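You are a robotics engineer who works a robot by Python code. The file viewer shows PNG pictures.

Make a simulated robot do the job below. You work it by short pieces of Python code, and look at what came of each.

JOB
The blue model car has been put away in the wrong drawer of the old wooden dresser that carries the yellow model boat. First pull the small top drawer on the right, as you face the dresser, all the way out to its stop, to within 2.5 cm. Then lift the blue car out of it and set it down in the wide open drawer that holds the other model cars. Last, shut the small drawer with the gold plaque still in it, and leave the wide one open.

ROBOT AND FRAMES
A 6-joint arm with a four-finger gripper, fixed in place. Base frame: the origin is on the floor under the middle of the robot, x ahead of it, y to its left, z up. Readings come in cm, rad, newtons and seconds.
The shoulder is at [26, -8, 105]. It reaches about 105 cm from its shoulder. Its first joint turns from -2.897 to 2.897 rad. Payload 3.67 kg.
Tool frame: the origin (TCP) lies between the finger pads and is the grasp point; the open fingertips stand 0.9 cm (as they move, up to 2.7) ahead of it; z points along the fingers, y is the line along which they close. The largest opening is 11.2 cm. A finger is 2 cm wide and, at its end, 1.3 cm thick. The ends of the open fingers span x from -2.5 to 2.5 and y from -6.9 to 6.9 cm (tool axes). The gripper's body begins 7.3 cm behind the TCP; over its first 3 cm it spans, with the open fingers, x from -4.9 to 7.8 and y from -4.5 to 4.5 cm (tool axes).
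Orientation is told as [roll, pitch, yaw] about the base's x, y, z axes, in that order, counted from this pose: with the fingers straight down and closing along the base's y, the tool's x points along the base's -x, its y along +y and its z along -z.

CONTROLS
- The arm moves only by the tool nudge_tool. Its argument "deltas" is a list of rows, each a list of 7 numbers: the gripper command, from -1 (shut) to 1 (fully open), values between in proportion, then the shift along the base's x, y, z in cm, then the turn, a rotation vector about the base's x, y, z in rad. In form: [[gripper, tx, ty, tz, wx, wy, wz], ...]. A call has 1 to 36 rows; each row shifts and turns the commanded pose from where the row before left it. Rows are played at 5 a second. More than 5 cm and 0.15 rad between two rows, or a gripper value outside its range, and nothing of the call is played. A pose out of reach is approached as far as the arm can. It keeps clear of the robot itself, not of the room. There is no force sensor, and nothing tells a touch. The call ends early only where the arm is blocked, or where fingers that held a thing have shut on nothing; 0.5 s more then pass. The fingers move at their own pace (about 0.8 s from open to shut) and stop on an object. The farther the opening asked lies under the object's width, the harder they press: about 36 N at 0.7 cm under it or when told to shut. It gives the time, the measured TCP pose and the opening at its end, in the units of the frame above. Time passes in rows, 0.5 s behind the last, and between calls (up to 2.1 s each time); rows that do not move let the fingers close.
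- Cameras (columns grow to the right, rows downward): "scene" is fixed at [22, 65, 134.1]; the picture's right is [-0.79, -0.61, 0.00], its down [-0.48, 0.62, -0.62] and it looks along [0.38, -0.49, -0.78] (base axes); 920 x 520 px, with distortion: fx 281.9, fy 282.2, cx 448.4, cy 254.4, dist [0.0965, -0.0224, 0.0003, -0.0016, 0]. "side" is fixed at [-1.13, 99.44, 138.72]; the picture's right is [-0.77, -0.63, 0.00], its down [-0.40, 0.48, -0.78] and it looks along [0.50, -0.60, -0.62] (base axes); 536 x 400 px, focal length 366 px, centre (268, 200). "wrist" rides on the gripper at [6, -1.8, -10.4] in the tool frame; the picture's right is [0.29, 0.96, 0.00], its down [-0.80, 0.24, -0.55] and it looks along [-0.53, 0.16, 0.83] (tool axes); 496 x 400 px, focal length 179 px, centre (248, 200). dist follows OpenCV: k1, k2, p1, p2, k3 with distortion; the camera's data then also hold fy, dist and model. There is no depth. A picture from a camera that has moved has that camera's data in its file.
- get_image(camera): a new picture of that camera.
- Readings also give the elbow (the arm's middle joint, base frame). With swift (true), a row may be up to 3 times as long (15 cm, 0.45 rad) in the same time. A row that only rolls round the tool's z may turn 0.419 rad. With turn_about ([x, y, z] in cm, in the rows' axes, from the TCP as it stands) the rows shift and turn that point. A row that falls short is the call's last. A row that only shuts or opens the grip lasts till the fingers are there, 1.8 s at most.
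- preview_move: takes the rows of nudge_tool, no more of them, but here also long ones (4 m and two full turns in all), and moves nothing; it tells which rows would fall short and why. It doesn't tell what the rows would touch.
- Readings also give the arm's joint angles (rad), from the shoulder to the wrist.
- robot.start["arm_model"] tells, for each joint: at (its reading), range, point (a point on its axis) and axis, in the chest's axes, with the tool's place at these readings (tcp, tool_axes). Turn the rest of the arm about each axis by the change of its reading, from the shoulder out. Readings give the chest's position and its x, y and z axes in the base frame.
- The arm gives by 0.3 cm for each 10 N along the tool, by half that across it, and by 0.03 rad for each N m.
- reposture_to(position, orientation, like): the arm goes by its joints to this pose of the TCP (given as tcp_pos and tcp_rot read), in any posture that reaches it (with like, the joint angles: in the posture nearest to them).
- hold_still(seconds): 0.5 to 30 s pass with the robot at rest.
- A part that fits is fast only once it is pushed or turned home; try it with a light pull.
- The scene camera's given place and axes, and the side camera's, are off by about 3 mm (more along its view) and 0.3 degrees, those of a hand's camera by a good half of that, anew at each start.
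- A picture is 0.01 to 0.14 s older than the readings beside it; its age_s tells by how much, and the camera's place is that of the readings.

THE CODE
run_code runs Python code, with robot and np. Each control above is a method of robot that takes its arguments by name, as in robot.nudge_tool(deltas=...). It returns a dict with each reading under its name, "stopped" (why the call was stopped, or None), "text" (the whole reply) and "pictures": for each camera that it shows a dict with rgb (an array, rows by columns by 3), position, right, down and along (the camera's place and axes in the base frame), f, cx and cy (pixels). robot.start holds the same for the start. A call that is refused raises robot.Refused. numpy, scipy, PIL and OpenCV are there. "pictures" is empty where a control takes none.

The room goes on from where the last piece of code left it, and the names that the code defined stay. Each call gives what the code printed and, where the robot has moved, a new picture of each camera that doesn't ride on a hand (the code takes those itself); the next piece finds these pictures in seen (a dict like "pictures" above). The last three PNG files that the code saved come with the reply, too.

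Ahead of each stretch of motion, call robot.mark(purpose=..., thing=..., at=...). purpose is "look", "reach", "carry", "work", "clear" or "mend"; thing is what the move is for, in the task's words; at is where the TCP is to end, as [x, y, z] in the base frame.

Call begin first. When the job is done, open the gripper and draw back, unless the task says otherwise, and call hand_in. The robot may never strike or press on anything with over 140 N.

Request:
begin()

```text
The code runs in /workdir/runs/start0.
t: 0.0
tcp_pos: [54.28, -0.96, 106.35]
tcp_rot: [0.002, 0.001, 0.0]
width: 11.2
joint angles: [-0.489, -0.225, 0.0, 2.37, 0.002, 0.997, 0.487]
elbow: [21.06, -10.63, 147.25]
chest position: [26.07, -0.02, 104.83]
chest axes: [[1.0, 0.0, -0.0012], [0.0, 1.0, 0.0003], [0.0012, -0.0003, 1.0]]
at 0 s; pictures: scene, side
```

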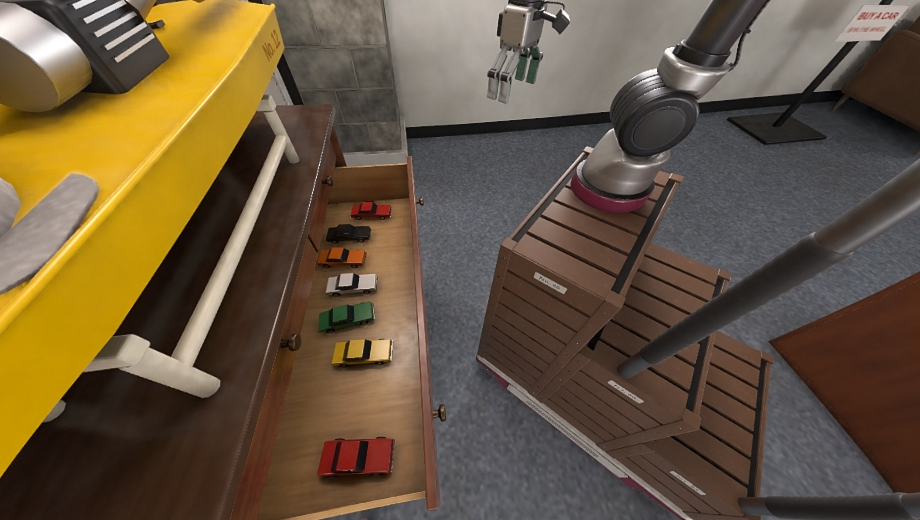

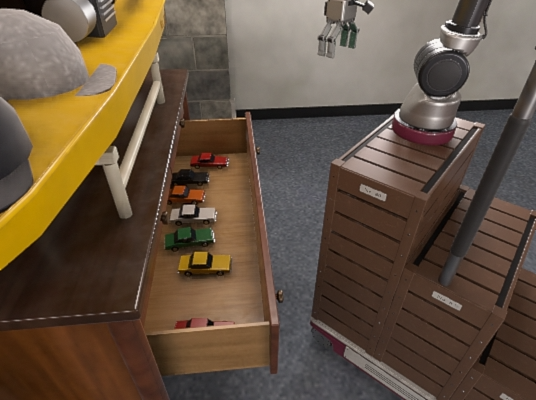

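```python
import numpy as np, cv2
from PIL import Image
print(robot.start.keys())
for k,v in robot.start.items():
    if k!='pictures': print(k, v)
for k,v in robot.start['pictures'].items():
    print(k, {a:b for a,b in v.items() if a!='rgb'})
w=robot.get_image(camera='wrist')
print(w['text'])
print({a:b for a,b in w['pictures']['wrist'].items() if a!='rgb'})
def up(rgb,name,s=2,box=None):
    im=Image.fromarray(np.asarray(rgb).astype(np.uint8))
    if box: im=im.crop(box)
    im=im.resize((int(im.width*s),int(im.height*s)),Image.LANCZOS); im.save(name)
S0=robot.start['pictures']; W0=w['pictures']['wrist']
up(W0['rgb'],'w.png',2.5)
up(S0['scene']['rgb'],'sc.png',2)
up(S0['side']['rgb'],'sd.png',3)
```

```text
dict_keys(['stopped', 'text', 't', 'tcp_pos', 'tcp_rot', 'width', 'joint angles', 'elbow', 'chest position', 'chest axes', 'pictures', 'arm_model'])
stopped None
text t: 0.0
tcp_pos: [54.28, -0.96, 106.35]
tcp_rot: [0.002, 0.001, 0.0]
width: 11.2
joint angles: [-0.489, -0.225, 0.0, 2.37, 0.002, 0.997, 0.487]
elbow: [21.06, -10.63, 147.25]
chest position: [26.07, -0.02, 104.83]
chest axes: [[1.0, 0.0, -0.0012], [0.0, 1.0, 0.0003], [0.0012, -0.0003, 1.0]]
t 0.0
tcp_pos [54.28, -0.96, 106.35]
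tcp_rot [0.002, 0.001, 0.0]
width 11.2
joint angles [-0.489, -0.225, 0.0, 2.37, 0.002, 0.997, 0.487]
elbow [21.06, -10.63, 147.25]
chest position [26.07, -0.02, 104.83]
chest axes [[1.0, 0.0, -0.0012], [0.0, 1.0, 0.0003], [0.0012, -0.0003, 1.0]]
arm_model {'at': [-0.48799, -0.22585, 0.0, 2.36946, 0.0014, 0.99641, 0.48677], 'range': [[-2.86234, 2.86234], [-1.46608, 2.05949], [0.0, 0.0], [0.03491, 2.56563], [-2.86234, 2.86234], [-2.00713, 2.00713], [-3.00197, 3.00197]], 'point': [[-0.11, -7.98, -14.89], [-0.12, -7.97, 0.11], [-2.66, -9.3, 12.5], [-5.11, -10.58, 42.32], [5.74, -4.82, 39.18], [27.96, -0.85, 25.34], [27.98, -0.84, 18.34]], 'axis': [[0.0012, -0.0003, -1.0], [-0.4688, 0.8833, -0.0008], [0.0, 0.0, 0.0], [-0.4688, 0.8833, -0.0008], [0.7429, 0.3938, -0.5413], [-0.4682, 0.8836, 0.0004], [0.0019, 0.0015, -1.0]], 'slides': [False, False, False, False, False, False, False], 'tcp': [28.01, -0.82, 1.69], 'tool_axes': [[-1.0, -0.0005, -0.0019], [-0.0005, 1.0, 0.0015], [0.0019, 0.0015, -1.0]]}
scene {'position': array([ 22. ,  65. , 134.1]), 'right': array([-0.7914, -0.6113,  0.    ]), 'down': array([-0.4794,  0.6207, -0.6204]), 'along': array([ 0.3792, -0.491 , -0.7843]), 'f': 281.9, 'cx': 448.4, 'cy': 254.4, 'fy': 282.2, 'dist': array([ 0.0965, -0.0224,  0.0003, -0.0016,  0.    ]), 'model': 'radial', 'age_s': 0.076}
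wrist {'position': array([ 48.24,  -2.63, 116.71]), 'right': array([-0.2883,  0.9576,  0.0016]), 'down': array([0.7977, 0.2392, 0.5536]), 'along': array([ 0.5297,  0.161 , -0.8327]), 'f': 179.3, 'cx': 248.0, 'cy': 200.0, 'age_s': 0.035}
side {'position': array([ -1.13,  99.44, 138.72]), 'right': array([-0.7729, -0.6345,  0.    ]), 'down': array([-0.3951,  0.4813, -0.7824]), 'along': array([ 0.4965, -0.6047, -0.6227]), 'f': 365.8, 'cx': 268.0, 'cy': 200.0, 'age_s': 0.079}
taken
{'position': array([ 48.24,  -2.63, 116.71]), 'right': array([-0.2883,  0.9576,  0.0016]), 'down': array([0.7977, 0.2392, 0.5536]), 'along': array([ 0.5297,  0.161 , -0.8327]), 'f': 179.3, 'cx': 248.0, 'cy': 200.0, 'age_s': 0.035}
at 0 s; pictures: w.png, sc.png, sd.png
```

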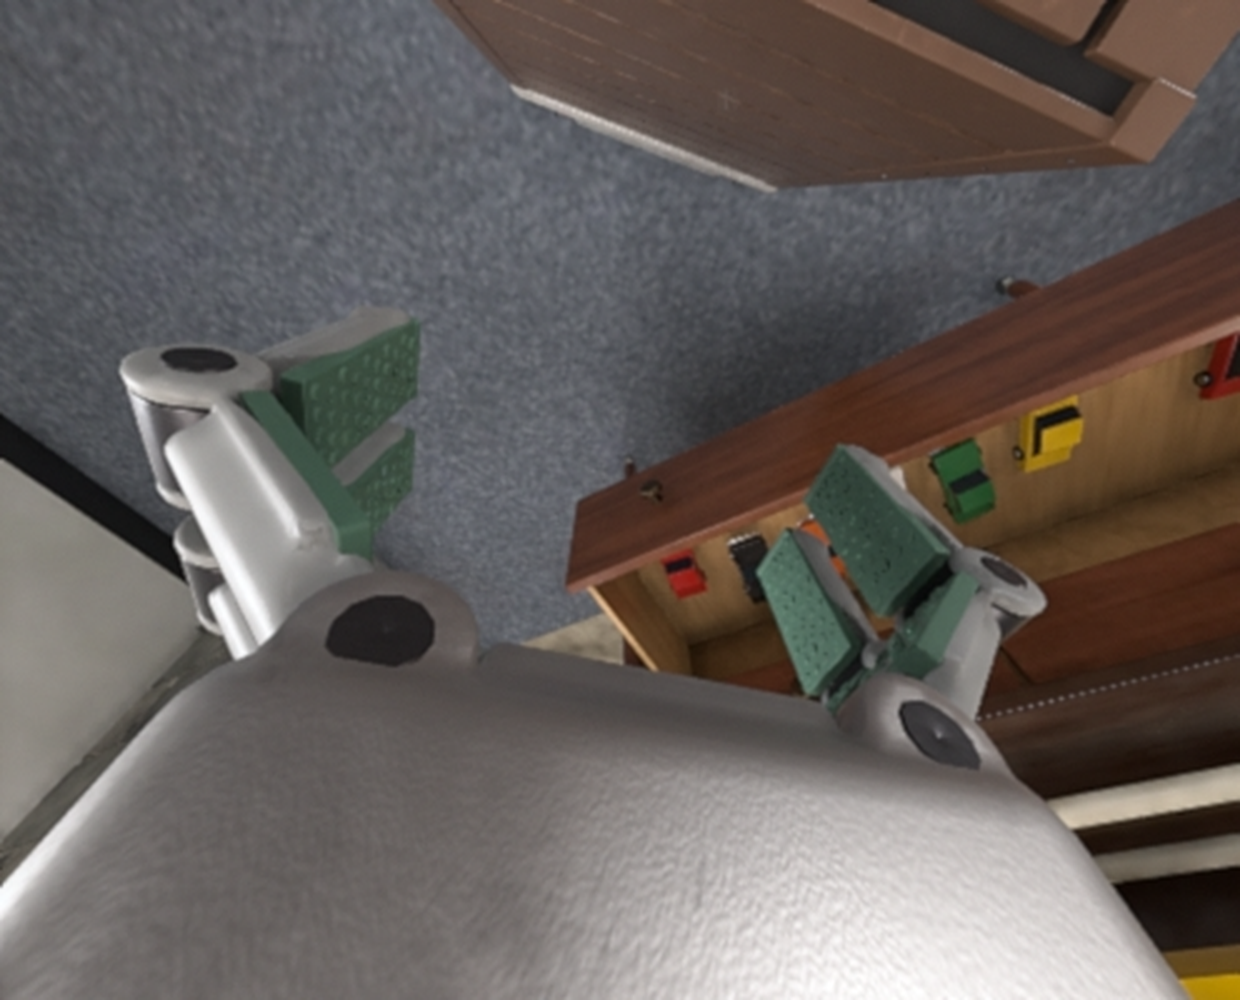

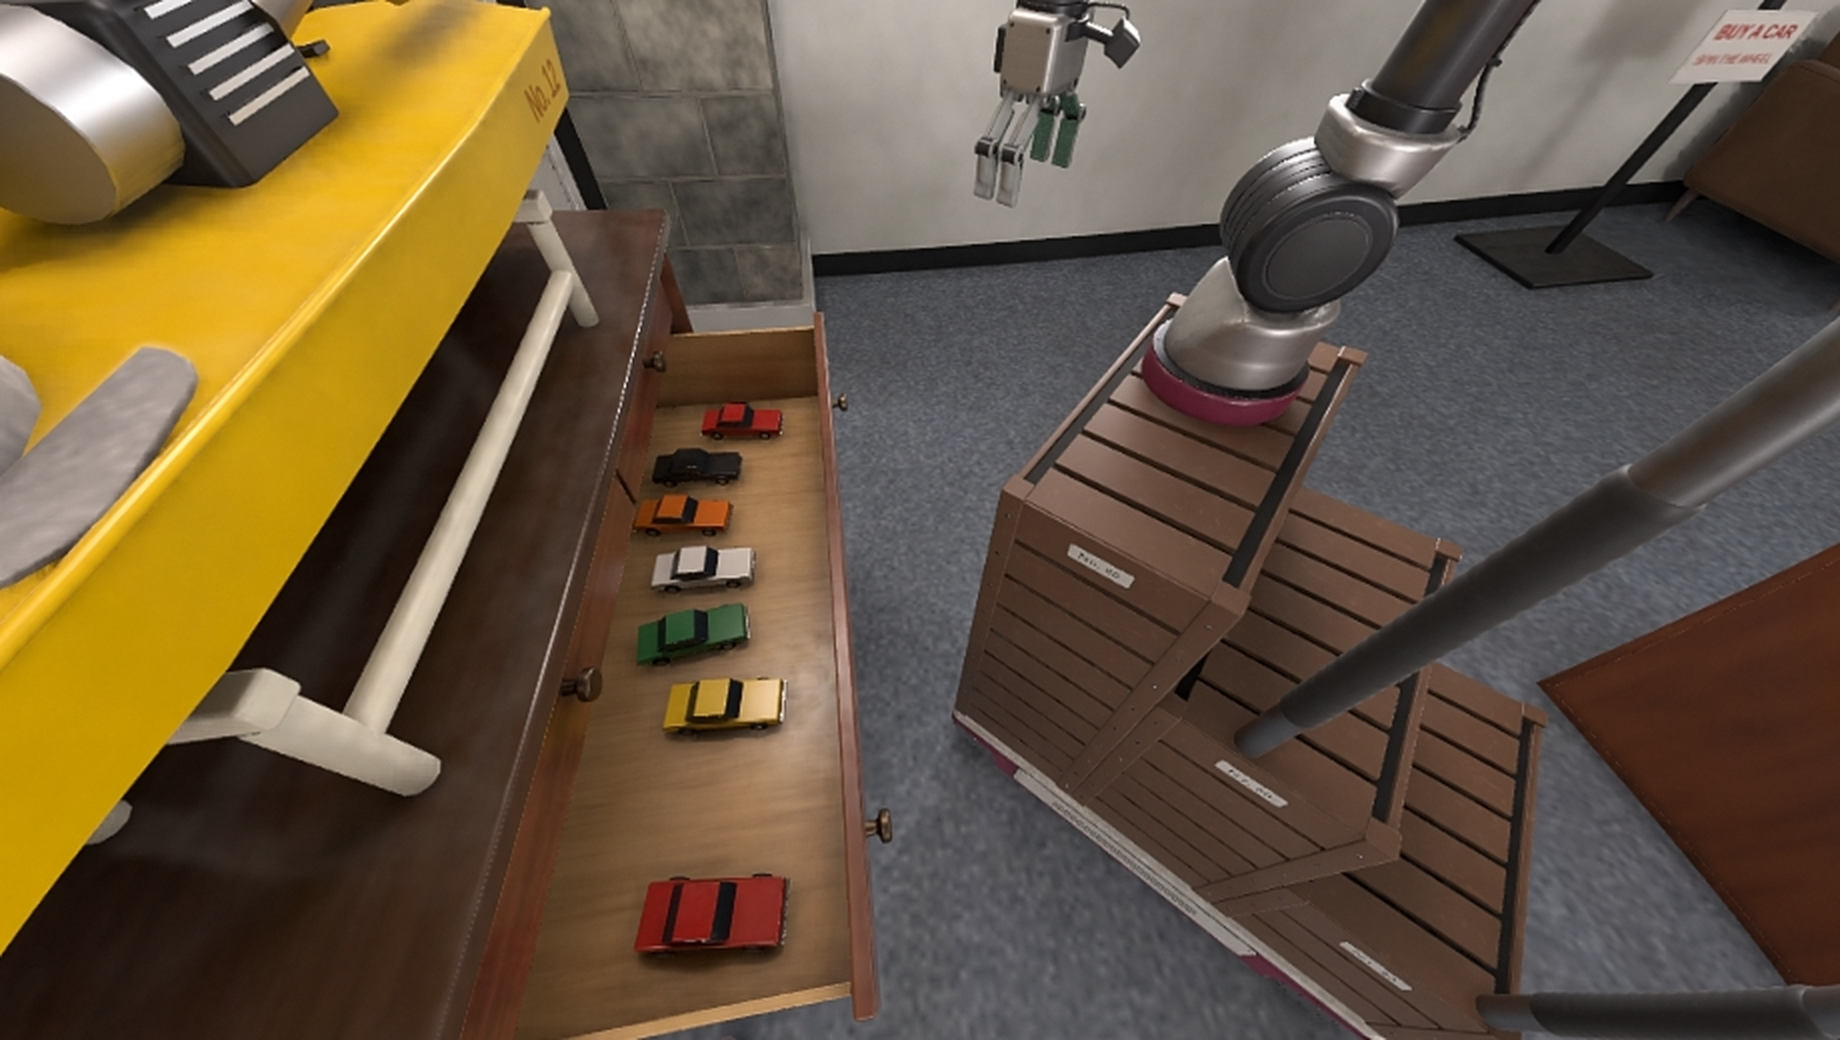

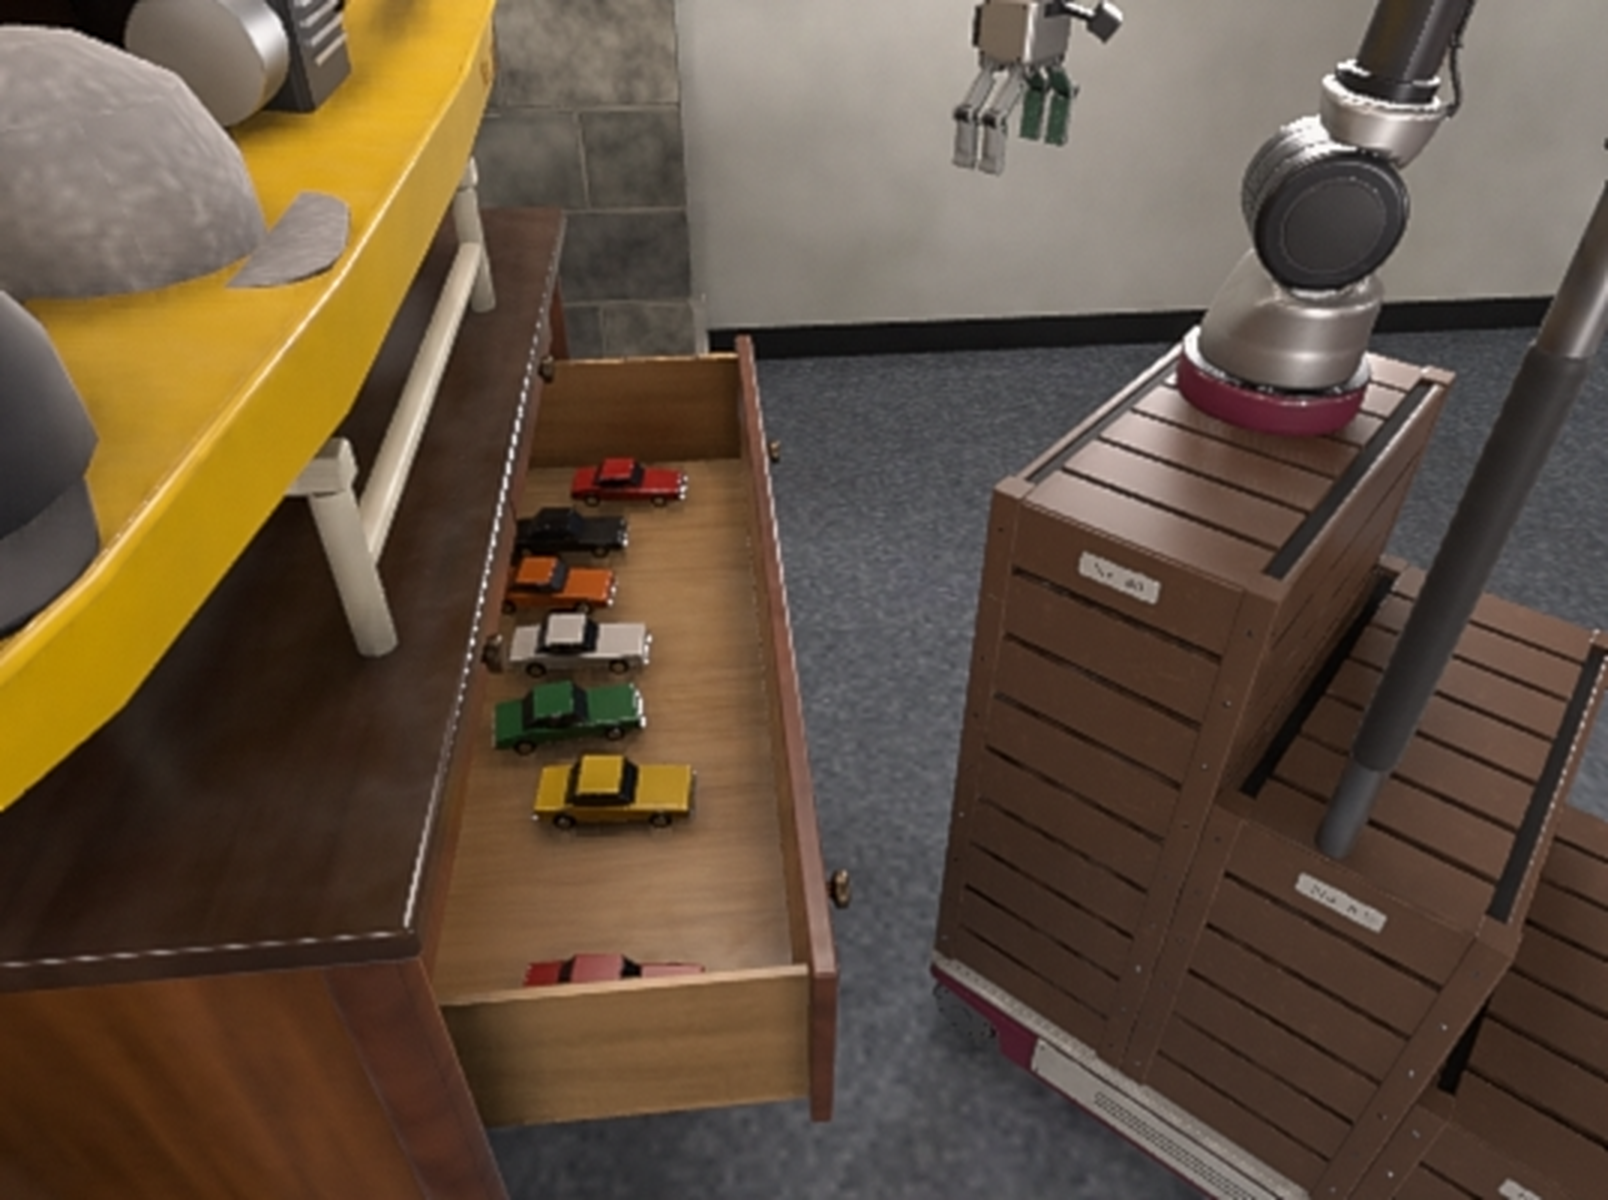

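```python
from scipy.spatial.transform import Rotation as Rot
from PIL import ImageDraw
def camR(c): return np.array([c['right'],c['down'],c['along']],float)
def Kc(c): return np.array([[c['f'],0,c['cx']],[0,c.get('fy',c['f']),c['cy']],[0,0,1.]])
def ray(c,u,v):
    d=np.array(c.get('dist',np.zeros(5)),float)
    p=cv2.undistortPointsIter(np.array([[[u,v]]],float),Kc(c),d,None,None,(3,100,1e-9))[0,0]
    r=camR(c).T@np.array([p[0],p[1],1]); return np.array(c['position'],float), r/np.linalg.norm(r)
def proj(c,P):
    P=np.atleast_2d(np.array(P,float)); X=(P-c['position'])@camR(c).T
    d=np.array(c.get('dist',np.zeros(5)),float)
    return cv2.projectPoints(X,np.zeros(3),np.zeros(3),Kc(c),d)[0][:,0]
def tri(*obs):
    A=np.zeros((3,3));b=np.zeros(3);rs=[]
    for c,u,v in obs:
        o,r=ray(c,u,v);M=np.eye(3)-np.outer(r,r);A+=M;b+=M@o;rs.append((o,M))
    P=np.linalg.solve(A,b); return P.round(2),[round(float(np.linalg.norm(M@(P-o))),2) for o,M in rs]
def onz(c,u,v,z):
    o,r=ray(c,u,v); return o+r*(z-o[2])/r[2]
def zoom(c,box,s,name=None,step=10,pts=None,gain=1.0):
    rgb=np.asarray(c['rgb']).astype(float)
    if gain!=1: rgb=255*(rgb/255)**(1/gain)
    im=Image.fromarray(rgb.clip(0,255).astype(np.uint8)).crop(box)
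    im=im.resize((im.width*s,im.height*s),Image.BICUBIC); d=ImageDraw.Draw(im)
    for u in range(-(-box[0]//step)*step,box[2],step):
        x=(u-box[0]+.5)*s; d.line([x,0,x,6],fill=(0,255,255)); d.text((x-8,7),str(u),fill=(0,255,255))
    for v in range(-(-box[1]//step)*step,box[3],step):
        y=(v-box[1]+.5)*s; d.line([0,y,6,y],fill=(0,255,255)); d.text((8,y-5),str(v),fill=(0,255,255))
    if pts is not None:
        for u,v in proj(c,pts):
            x=(u-box[0]+.5)*s;y=(v-box[1]+.5)*s; d.ellipse([x-2,y-2,x+2,y+2],fill=(0,255,0))
    if name: im.save(name)
    return im
def hcat(ims,name):
    W=sum(i.width for i in ims);H=max(i.height for i in ims);o=Image.new('RGB',(W,H));x=0
    for i in ims:o.paste(i,(x,0));x+=i.width
    o.save(name)
sc,sd=S0['scene'],S0['side']
hcat([zoom(sc,(300,90,440,230),6,gain=1.4),zoom(sd,(150,55,290,195),6,gain=1.4)],'a.png')
hcat([zoom(sc,(310,165,350,200),16,gain=1.5,step=5),zoom(sd,(165,105,205,140),16,gain=1.5,step=5)],'b.png')
hcat([zoom(sc,(270,325,310,360),16,gain=1.5,step=5),zoom(sd,(145,200,185,235),16,gain=1.5,step=5)],'c.png')
```

```text
at 0 s; pictures: a.png, b.png, c.png
```

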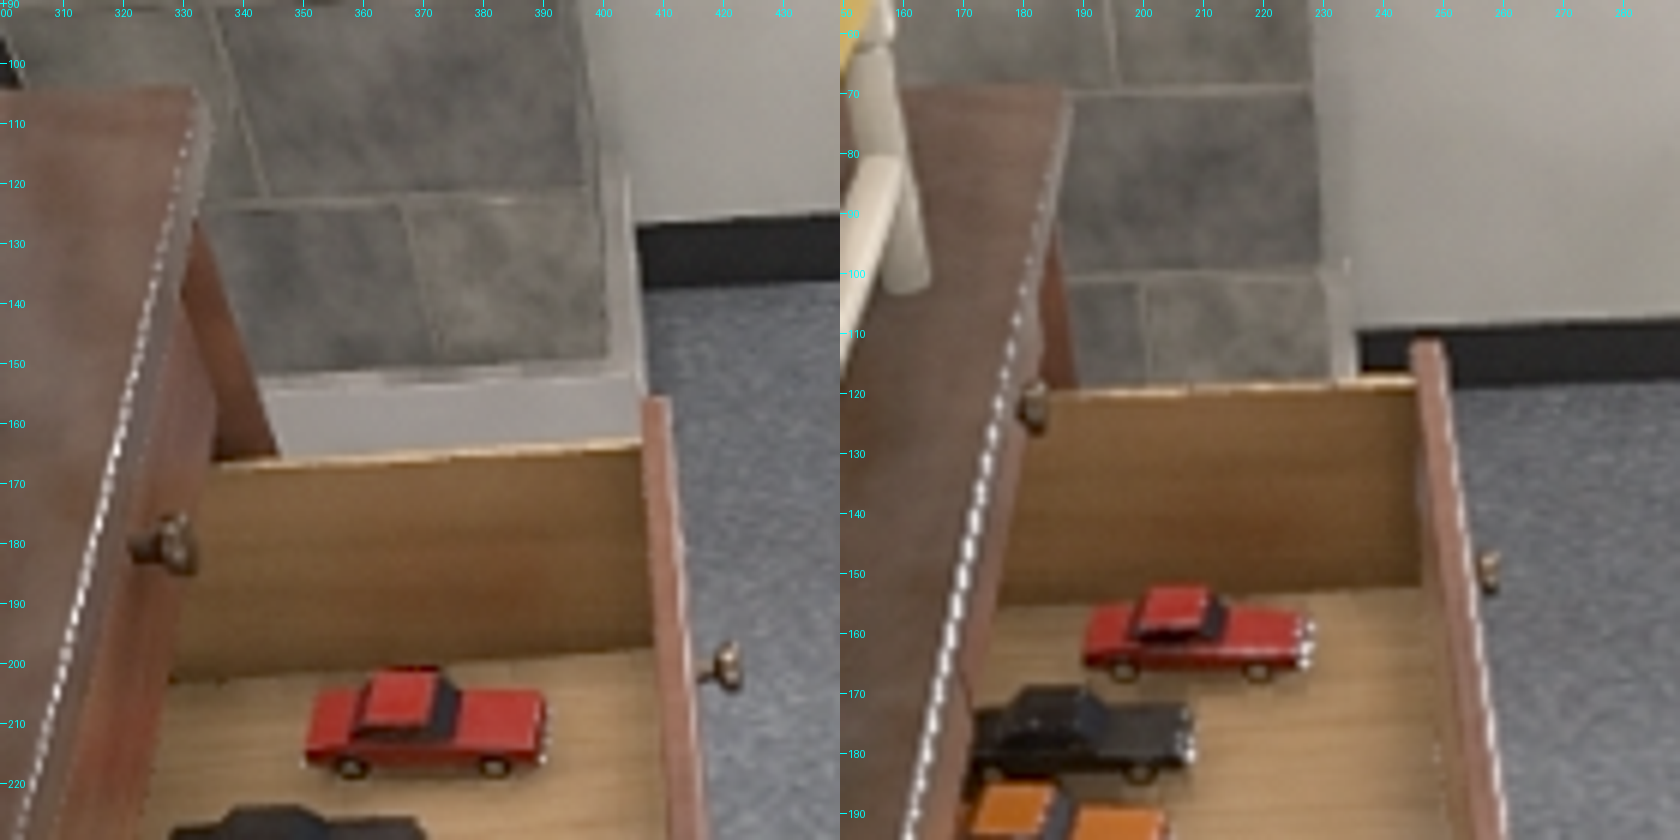

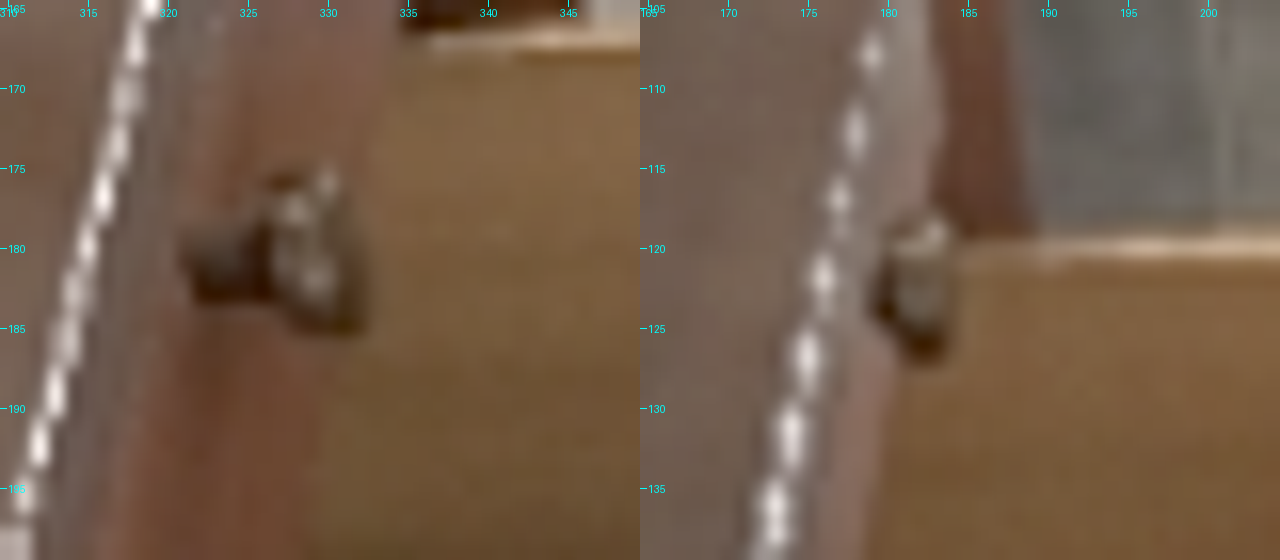

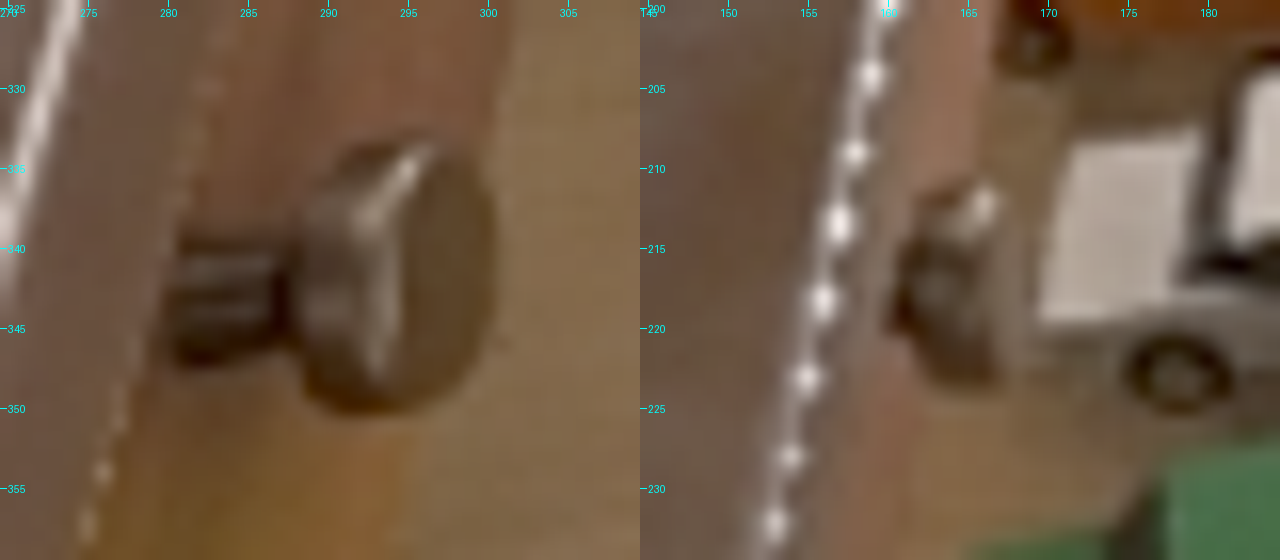

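```python
print('R knob',tri((sc,329.3,180.3),(sd,182,122.5)))
print('L knob',tri((sc,294.2,342),(sd,164.3,217.5)))
print('wide far knob',tri((sc,421,200.5),(sd,258,150)), tri((sc,421,200.5),(sd,258,150),(W0,650/2.5-.5,491/2.5-.5)))
print('wide near knob',tri((sc,442,412.5),(sd,280,296)))
print('top far corner',tri((sc,331.5,104.5),(sd,186.5,69)))
print('wide front far top corner',tri((sc,411,155.5),(sd,250,111.3)),tri((sc,411,155.5),(sd,250,111.3),(W0,566/2.5-.5,584/2.5-.5)))
print('wide front near top corner',tri((sc,438,508),(sd,278,324)))
print('yellow roof',tri((sc,355,348.5),(sd,200.3,257.5)),tri((sc,355,348.5),(sd,200.3,257.5),(W0,1064/2.5-.5,434/2.5-.5)))
print('red far roof',tri((sc,367,205),(sd,206.3,155.5)))
print('far floor corner',tri((sc,408,197),(sd,246,152)))
print('leg far',tri((sc,294,161),(sd,161,102)))
print('leg near',tri((sc,209,386),(sd,125,213)))
zoom(W0,(200,100,496,300),5,'a.png',gain=1.5)
hcat([zoom(sc,(220,280,460,520),4,gain=1.4,step=20),zoom(sd,(110,200,310,400),4,gain=1.4,step=20)],'b.png')
hcat([zoom(sc,(120,0,360,240),4,gain=1.4,step=20),zoom(sd,(40,0,240,200),4,gain=1.4,step=20)],'c.png')
```

```text
R knob (array([88.67, 33.32, 84.38]), [0.47, 0.47])
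L knob (array([56.11, 66.1 , 84.04]), [0.37, 0.37])
wide far knob (array([75.18, 11.88, 69.62]), [0.26, 0.26]) (array([76.84, 10.02, 67.81]), [0.35, 0.41, 0.11])
wide near knob (array([30.02, 56.91, 68.29]), [0.13, 0.13])
top far corner (array([106.66,  14.48,  92.63]), [0.52, 0.52])
wide front far top corner (array([84.59,  5.07, 79.51]), [0.37, 0.37]) (array([87.19,  2.22, 77.26]), [0.32, 0.66, 0.36])
wide front near top corner (array([22.2 , 67.6 , 77.43]), [0.29, 0.29])
yellow roof (array([55.63, 58.79, 65.18]), [0.17, 0.17]) (array([55.7 , 58.62, 64.72]), [0.05, 0.38, 0.39])
red far roof (array([92.56, 21.85, 65.12]), [0.36, 0.36])
far floor corner (array([85.28,  8.04, 63.23]), [0.05, 0.05])
leg far (array([89.23, 39.34, 93.19]), [0.46, 0.46])
leg near (array([53.51, 75.55, 93.  ]), [0.35, 0.35])
at 0 s; pictures: a.png, b.png, c.png
```

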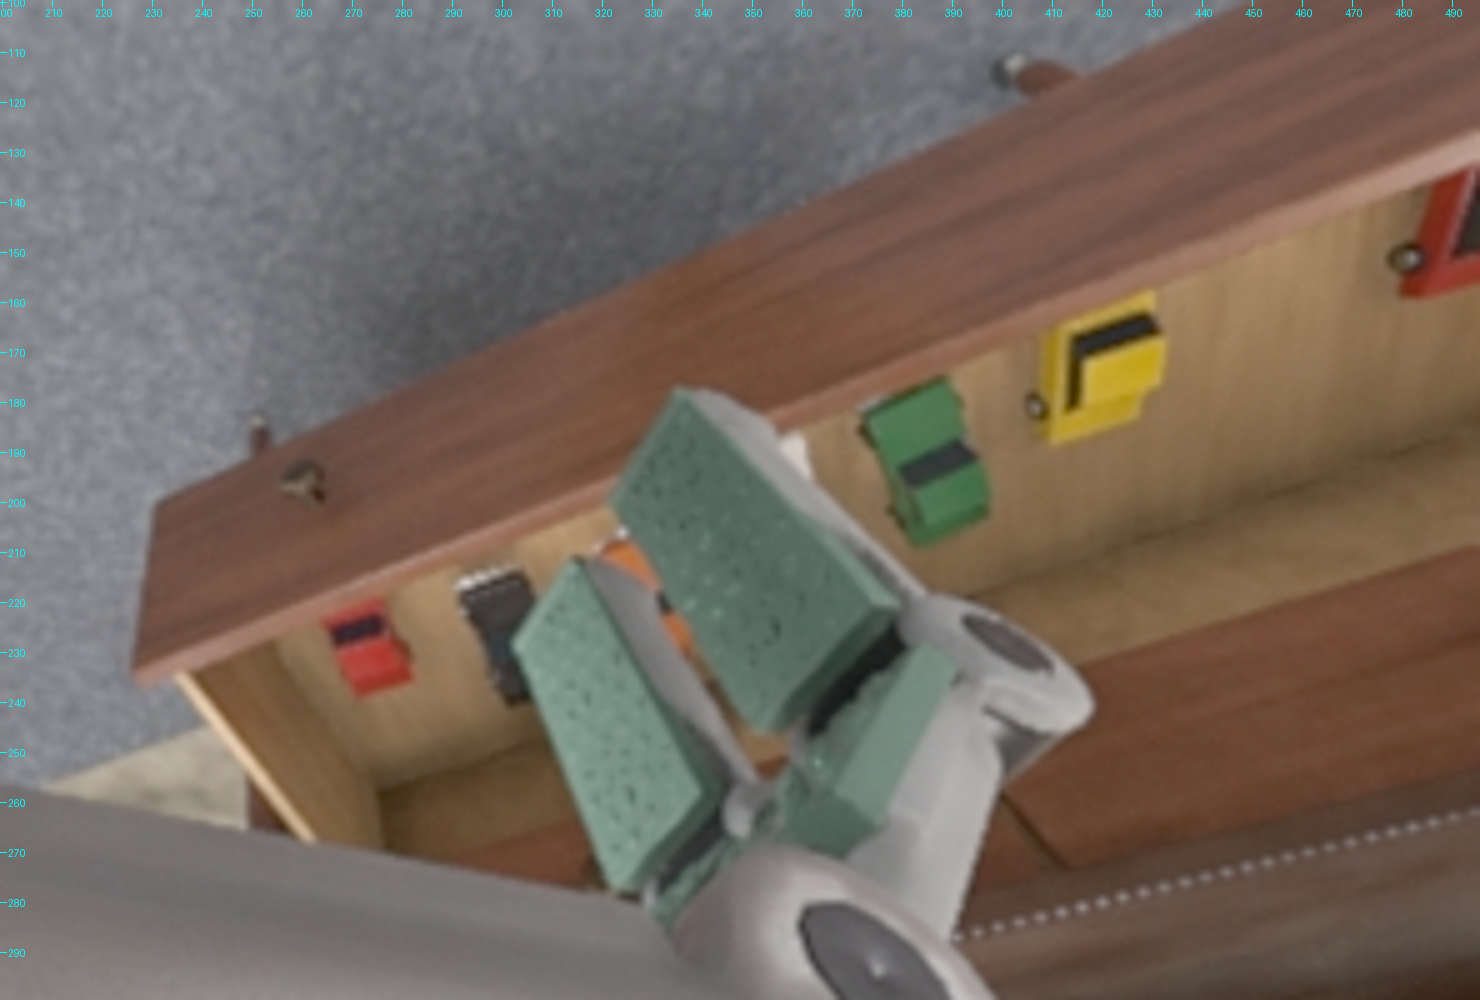

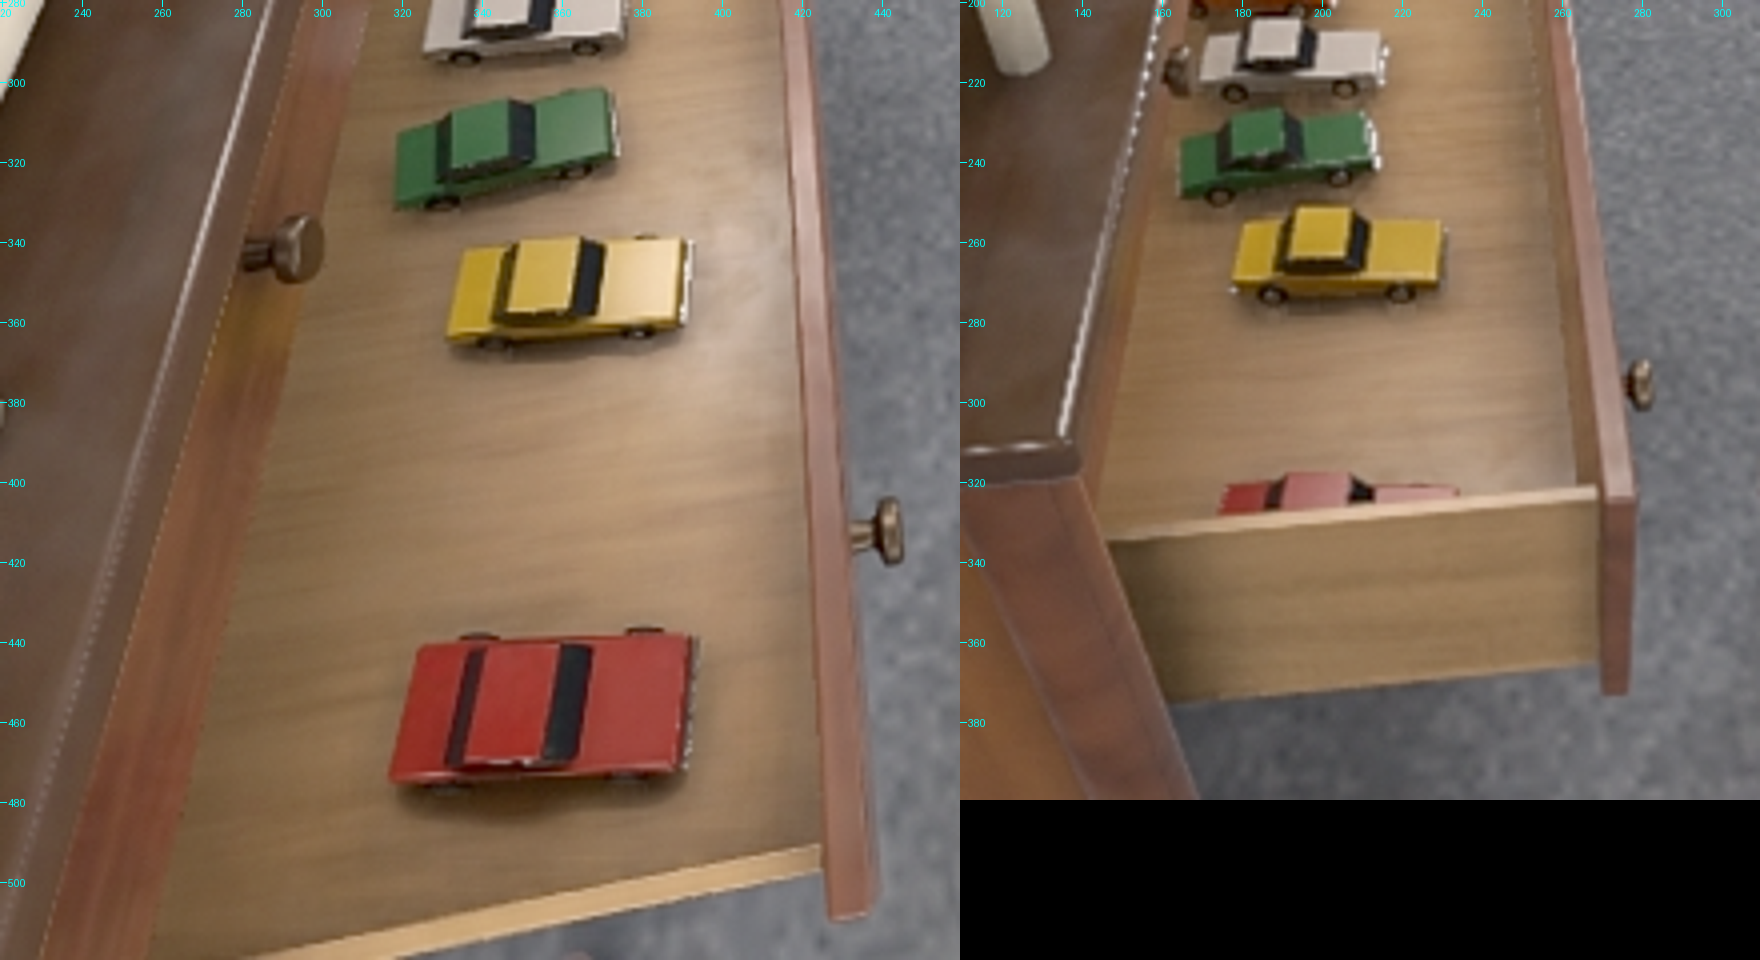

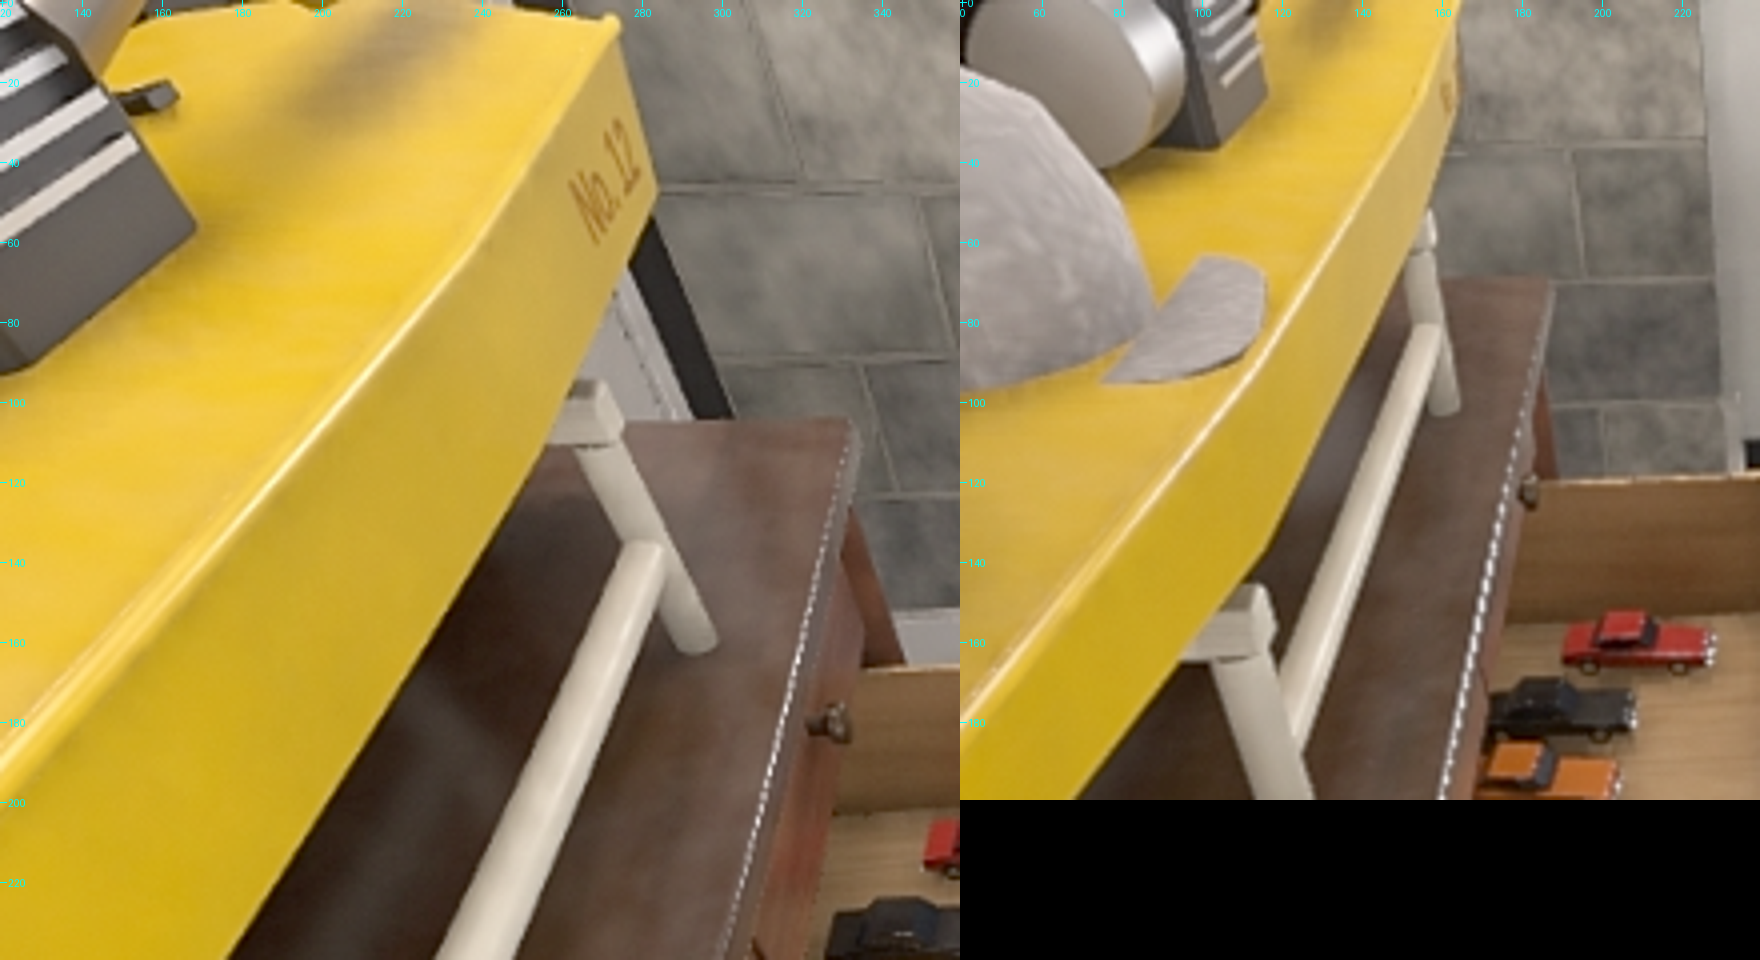

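```python
from scipy.optimize import least_squares
AM=robot.start['arm_model']; CP=np.array(robot.start['chest position']); CA=np.array(robot.start['chest axes'])
def fk(q,allpts=False):
    R=np.eye(3);t=np.zeros(3);pts=[]
    for i in range(7):
        ax=np.array(AM['axis'][i]);p=np.array(AM['point'][i])
        pts.append(CP+CA.T@(R@p+t))
        if np.linalg.norm(ax)<.5: continue
        Ri=Rot.from_rotvec(ax/np.linalg.norm(ax)*(q[i]-AM['at'][i])).as_matrix()
        t=t+R@(p-Ri@p);R=R@Ri
    P=CP+CA.T@(R@np.array(AM['tcp'])+t); T=CA.T@R@np.array(AM['tool_axes']).T
    return (P,T,pts) if allpts else (P,T)
R0=np.diag([-1.,1,-1])
def rpyR(r): return Rot.from_euler('xyz',r).as_matrix()@R0
def Rrpy(R): return Rot.from_matrix(R@R0).as_euler('xyz')
def ik(P,R,q0):
    idx=[0,1,3,4,5,6]
    def f(x):
        q=np.zeros(7);q[idx]=x;p,T=fk(q)
        return np.r_[p-P,30*Rot.from_matrix(T@R.T).as_rotvec()]
    s=least_squares(f,np.array(q0)[idx]);q=np.zeros(7);q[idx]=s.x
    return q,np.linalg.norm(s.fun)
YAW=np.radians(45)
def setyaw(y):
    global YAW,N,L
    YAW=y;N=np.array([np.cos(y),np.sin(y),0]);L=np.array([-np.sin(y),np.cos(y),0])
setyaw(YAW)
def B(d,l,z): return d*N+l*L+np.array([0,0,z])
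def D(P): P=np.array(P,float); return np.array([P@N,P@L,P[2]]).round(2)
def RT(th,dy=0): return rpyR([0,-np.radians(90-th),YAW+np.radians(dy)])
q0=robot.start['joint angles']
print(fk(q0))
for th in (15,25,35,45,55):
    q=q0
    for d in (85,70,62,58,54,50):
        q,e=ik(B(d,-38.5,84.5),RT(th),q); print(th,d,q.round(2),round(e,2))
```

```text
(array([ 54.03663241,  -0.81886898, 106.44048814]), array([[-1.00000137e+00, -9.50417795e-04, -1.28627221e-03],
       [-9.54602894e-04,  9.99999975e-01,  1.31615740e-03],
       [ 1.28576463e-03,  1.31832865e-03, -1.00000200e+00]]))
15 85 [-0.63  0.96  0.    1.94 -0.17 -1.07  0.04] 0.0
15 70 [-0.57  0.89  0.    2.36 -0.21 -1.42 -0.02] 0.0
15 62 [-0.51  0.9   0.    2.56 -0.27 -1.62 -0.09] 0.0
15 58 [-0.46  0.92  0.    2.65 -0.32 -1.72 -0.14] 0.0
15 54 [-0.4   0.96  0.    2.74 -0.39 -1.83 -0.21] 0.0
15 50 [-0.3   1.01  0.    2.83 -0.5  -1.93 -0.33] 0.0
25 85 [-0.64  0.89  0.    1.93 -0.19 -0.82  0.06] 0.0
25 70 [-0.58  0.78  0.    2.36 -0.21 -1.14 -0.  ] 0.0
25 62 [-0.52  0.77  0.    2.57 -0.25 -1.33 -0.05] 0.0
25 58 [-0.48  0.78  0.    2.66 -0.28 -1.43 -0.09] 0.0
25 54 [-0.42  0.81  0.    2.76 -0.33 -1.53 -0.15] 0.0
25 50 [-0.35  0.85  0.    2.84 -0.4  -1.64 -0.22] 0.0
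35 85 [-0.64  0.84  0.    1.89 -0.23 -0.55  0.11] 0.0
35 70 [-0.59  0.7   0.    2.33 -0.22 -0.85  0.03] 0.0
35 62 [-0.54  0.66  0.    2.54 -0.24 -1.02 -0.02] 0.0
35 58 [-0.5   0.66  0.    2.64 -0.26 -1.11 -0.05] 0.0
35 54 [-0.46  0.66  0.    2.74 -0.29 -1.2  -0.09] 0.0
35 50 [-0.39  0.68  0.    2.83 -0.33 -1.3  -0.14] 0.0
45 85 [-0.64  0.81  0.    1.83 -0.35 -0.3   0.23] 0.0
45 70 [-0.6   0.64  0.    2.27 -0.25 -0.56  0.08] 0.0
45 62 [-0.56  0.58  0.    2.49 -0.25 -0.71  0.03] 0.0
45 58 [-0.53  0.56  0.    2.59 -0.26 -0.79 -0.  ] 0.0
45 54 [-0.49  0.54  0.    2.69 -0.27 -0.87 -0.03] 0.0
45 50 [-0.44  0.54  0.    2.79 -0.3  -0.96 -0.08] 0.0
55 85 [-0.61  0.8   0.    1.81 -0.91 -0.12  0.77] 0.0
55 70 [-0.61  0.61  0.    2.21 -0.36 -0.3   0.2 ] 0.0
55 62 [-0.57  0.53  0.    2.42 -0.3  -0.42  0.1 ] 0.0
55 58 [-0.55  0.49  0.    2.52 -0.29 -0.49  0.06] 0.0
55 54 [-0.52  0.46  0.    2.62 -0.29 -0.56  0.03] 0.0
55 50 [-0.48  0.44  0.    2.72 -0.3  -0.63 -0.01] 0.0
at 0 s; pictures: none, as the robot has not moved
```

```python
# small bundle adjustment with priors on the camera mounts
def pert(c,x):
    c2=dict(c);R=Rot.from_rotvec(x[3:]).as_matrix()
    c2['position']=np.array(c['position'])+x[:3]
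    for k in('right','down','along'):c2[k]=R@np.array(c[k])
    return c2
for z in (60,61,62):
    print(z,'back wall',D(onz(W0,496,184,z)),D(onz(W0,400,218,z)),'corner',D(onz(W0,275,258,z)))
    print('  floor far edge',D(onz(sc,408,197,z)),D(onz(sc,330,202,z)),D(onz(sd,246,152,z)))
print('back leg',D(onz(sc,52,410,92.7)))
print('top edge',[D(onz(sc,u,v,92.6)) for u,v in((331.5,104.5),(316,177),(271.5,335),(232,490))])
print('top edge sd',[D(onz(sd,u,v,92.6)) for u,v in((186.5,69),(175,127),(157,213),(135,309))])
print('top edge w',[D(onz(W0,u,v,92.6)) for u,v in((391,287),(495,262))])
print('small drawers split',D(tri((sc,317.5,251),(W0,400,259))[0]))
print('wide top edge w',[D(onz(W0,u,v,77.3)) for u,v in((226,233),(495,126))])
print('wide top edge sc',[D(onz(sc,u,v,77.3)) for u,v in((411,155.5),(436,508))])
print('wide top edge sd',[D(onz(sd,u,v,77.3)) for u,v in((250,111.3),(278,324))])
print('boat',D(tri((sc,236,64),(sd,152,33))[0]), D(tri((sc,283,46),(sd,165,22))[0]),D(tri((sc,272,45),(sd,162,24))[0]))
print('crate corner',tri((sc,507,241),(sd,337,161)))
```

```text
60 back wall [101.7   28.03  60.  ] [102.66  -3.33  60.  ] corner [101.41 -58.17  60.  ]
  floor far edge [ 66.23 -58.52  60.  ] [ 95.84 -58.94  60.  ] [ 65.78 -59.96  60.  ]
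61 back wall [100.48  26.91  61.  ] [101.42  -3.91  61.  ] corner [100.19 -57.78  61.  ]
  floor far edge [ 66.17 -57.32  61.  ] [ 95.38 -57.73  61.  ] [ 65.83 -58.29  61.  ]
62 back wall [99.25 25.78 62.  ] [100.18  -4.48  62.  ] corner [ 98.97 -57.39  62.  ]
  floor far edge [ 66.11 -56.12  62.  ] [ 94.91 -56.53  62.  ] [ 65.88 -56.63  62.  ]
back leg [108.05  15.65  92.7 ]
top edge [array([ 85.13, -64.26,  92.6 ]), array([ 84.84, -28.74,  92.6 ]), array([85.26,  9.6 , 92.6 ]), array([84.53, 26.95, 92.6 ])]
top edge sd [array([ 86.13, -66.56,  92.6 ]), array([ 85.76, -20.54,  92.6 ]), array([85.66, 15.36, 92.6 ]), array([85.87, 37.19, 92.6 ])]
top edge w [array([ 84.58, -25.25,  92.6 ]), array([84.84, -5.17, 92.6 ])]
small drawers split [ 87.9  -17.06  82.66]
wide top edge w [array([ 62.73, -59.77,  77.3 ]), array([63.43,  5.56, 77.3 ])]
wide top edge sc [array([ 63.12, -59.45,  77.3 ]), array([63.51, 32.13, 77.3 ])]
wide top edge sd [array([ 63.51, -61.34,  77.3 ]), array([63.77, 31.97, 77.3 ])]
boat [ 88.78 -28.38 114.66] [ 88.63 -52.35 111.  ] [ 89.12 -48.01 111.93]
crate corner (array([37.07, 24.02, 86.28]), [0.0, 0.0])
at 0 s; pictures: none, as the robot has not moved
```

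```python
setyaw(np.radians(44.8))
def RK(th,ph): return Rot.from_rotvec(N*np.radians(ph)).as_matrix()@RT(th)
def G(w): return float(np.clip(w/11.2*2-1,-1,1))
cmd={'P':np.array(robot.start['tcp_pos'],float),'R':rpyR(robot.start['tcp_rot']),'g':1.0}
from scipy.interpolate import CubicSpline
from scipy.spatial.transform import Slerp, RotationSpline
def ease(n,a=0.3):
    t=(np.arange(n)+.5)/n; v=np.minimum(1,np.minimum(t,1-t)/a); v=np.sin(v*np.pi/2)
    return np.cumsum(v)/v.sum()
def plan(wps,vmax=3.5,wmax=0.11,nmin=2,start=None):
    st=start or cmd
    Ps=[st['P']];Rs=[st['R']];gs=[st['g']]
    for P,R,g in wps:
        Ps.append(np.array(P,float));Rs.append(Rs[-1] if R is None else R);gs.append(gs[-1] if g is None else g)
    Ps=np.array(Ps);Rr=Rot.from_matrix(np.array(Rs))
    seg=np.maximum(np.linalg.norm(np.diff(Ps,axis=0),axis=1)/vmax,(Rr[1:]*Rr[:-1].inv()).magnitude()/wmax)+1e-6
    s=np.r_[0,np.cumsum(seg)];T=s[-1];s=s/T
    from scipy.interpolate import PchipInterpolator
    M=np.array([N,L,[0,0,1]])
    cs=PchipInterpolator(s,Ps@M.T);sl=Slerp(s,Rr)
    n=max(nmin,int(np.ceil(T*1.28)))
    while True:
        u=np.clip(ease(n),0,1);P=np.vstack([Ps[0],cs(u)@M]);R=sl(np.r_[0,u]);g=np.interp(u,s,gs)
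        dP=np.diff(P,axis=0);dR=(R[1:]*R[:-1].inv()).as_rotvec()
        if np.linalg.norm(dP,axis=1).max()<4.9 and np.linalg.norm(dR,axis=1).max()<0.145:break
        n+=1
    rows=np.c_[g,dP,dR]
    return rows,{'P':Ps[-1],'R':Rs[-1],'g':gs[-1]},P,R
def play(pl,verbose=True):
    global last
    rows,end=pl[:2]
    last=robot.nudge_tool(deltas=np.asarray(rows).tolist()); cmd.update(end)
    if verbose: print(last['text']); print('stopped',last['stopped'],'D',D(last['tcp_pos']),'cmdD',D(cmd['P']))
    return last
def wrist(): return robot.get_image(camera='wrist')['pictures']['wrist']
Rk=RK(30,42)
print([D(Rk[:,i]) for i in range(3)],Rrpy(Rk))
q=q0
for d in (85,70,62,58,56,54,52):
    q,e=ik(B(d,-38.5,84),Rk,q); print(d,q.round(2),round(e,2),[D(p) for p in fk(q,True)[2][3:]])
K=B(86.0,-39,84.0)
pre=K-10*Rk[:,2]
pl=plan([(pre,Rk,G(7))])
print(len(pl[0]),D(pre))
print(robot.preview_move(deltas=pl[0].tolist()+[[0,*(8.5*Rk[:,2]),0,0,0],[0,*(-30*N),0,0,0]])['text'])
```

```text
[array([-0.5 ,  0.58, -0.64]), array([-0.  ,  0.74,  0.67]), array([ 0.87,  0.33, -0.37])] [ 1.06388834 -0.69916954 -0.07698959]
85 [-0.46  0.95  0.    1.9  -0.8  -0.98  1.03] 0.0 [array([ 47.73, -35.69, 126.25]), array([ 54.64, -38.01, 115.87]), array([ 64.52, -46.41,  92.79]), array([ 70.58, -44.07,  90.19])]
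70 [-0.34  0.83  0.    2.31 -0.8  -1.2   0.8 ] 0.0 [array([ 43.67, -38.4 , 130.45]), array([ 47.22, -40.05, 118.39]), array([ 49.52, -46.41,  92.79]), array([ 55.58, -44.07,  90.19])]
62 [-0.24  0.81  0.    2.5  -0.86 -1.3   0.67] 0.0 [array([ 41.4 , -41.12, 131.4 ]), array([ 43.06, -42.11, 118.87]), array([ 41.52, -46.41,  92.79]), array([ 47.58, -44.07,  90.19])]
58 [-0.17  0.8   0.    2.59 -0.91 -1.34  0.59] 0.0 [array([ 40.01, -43.02, 131.55]), array([ 40.76, -43.54, 118.91]), array([ 37.52, -46.41,  92.79]), array([ 43.58, -44.07,  90.19])]
56 [-0.13  0.8   0.    2.63 -0.95 -1.35  0.55] 0.0 [array([ 39.19, -44.14, 131.56]), array([ 39.51, -44.38, 118.88]), array([ 35.52, -46.41,  92.79]), array([ 41.58, -44.07,  90.19])]
54 [-0.08  0.8   0.    2.67 -0.98 -1.36  0.51] 0.0 [array([ 38.25, -45.38, 131.51]), array([ 38.17, -45.31, 118.83]), array([ 33.52, -46.41,  92.79]), array([ 39.58, -44.07,  90.19])]
52 [-0.03  0.81  0.    2.71 -1.02 -1.37  0.47] 0.0 [array([ 37.14, -46.74, 131.42]), array([ 36.7 , -46.33, 118.75]), array([ 31.52, -46.41,  92.79]), array([ 37.58, -44.07,  90.19])]
17 [ 77.34 -42.35  87.72]
every row is in reach
at 0 s; pictures: scene, side
```

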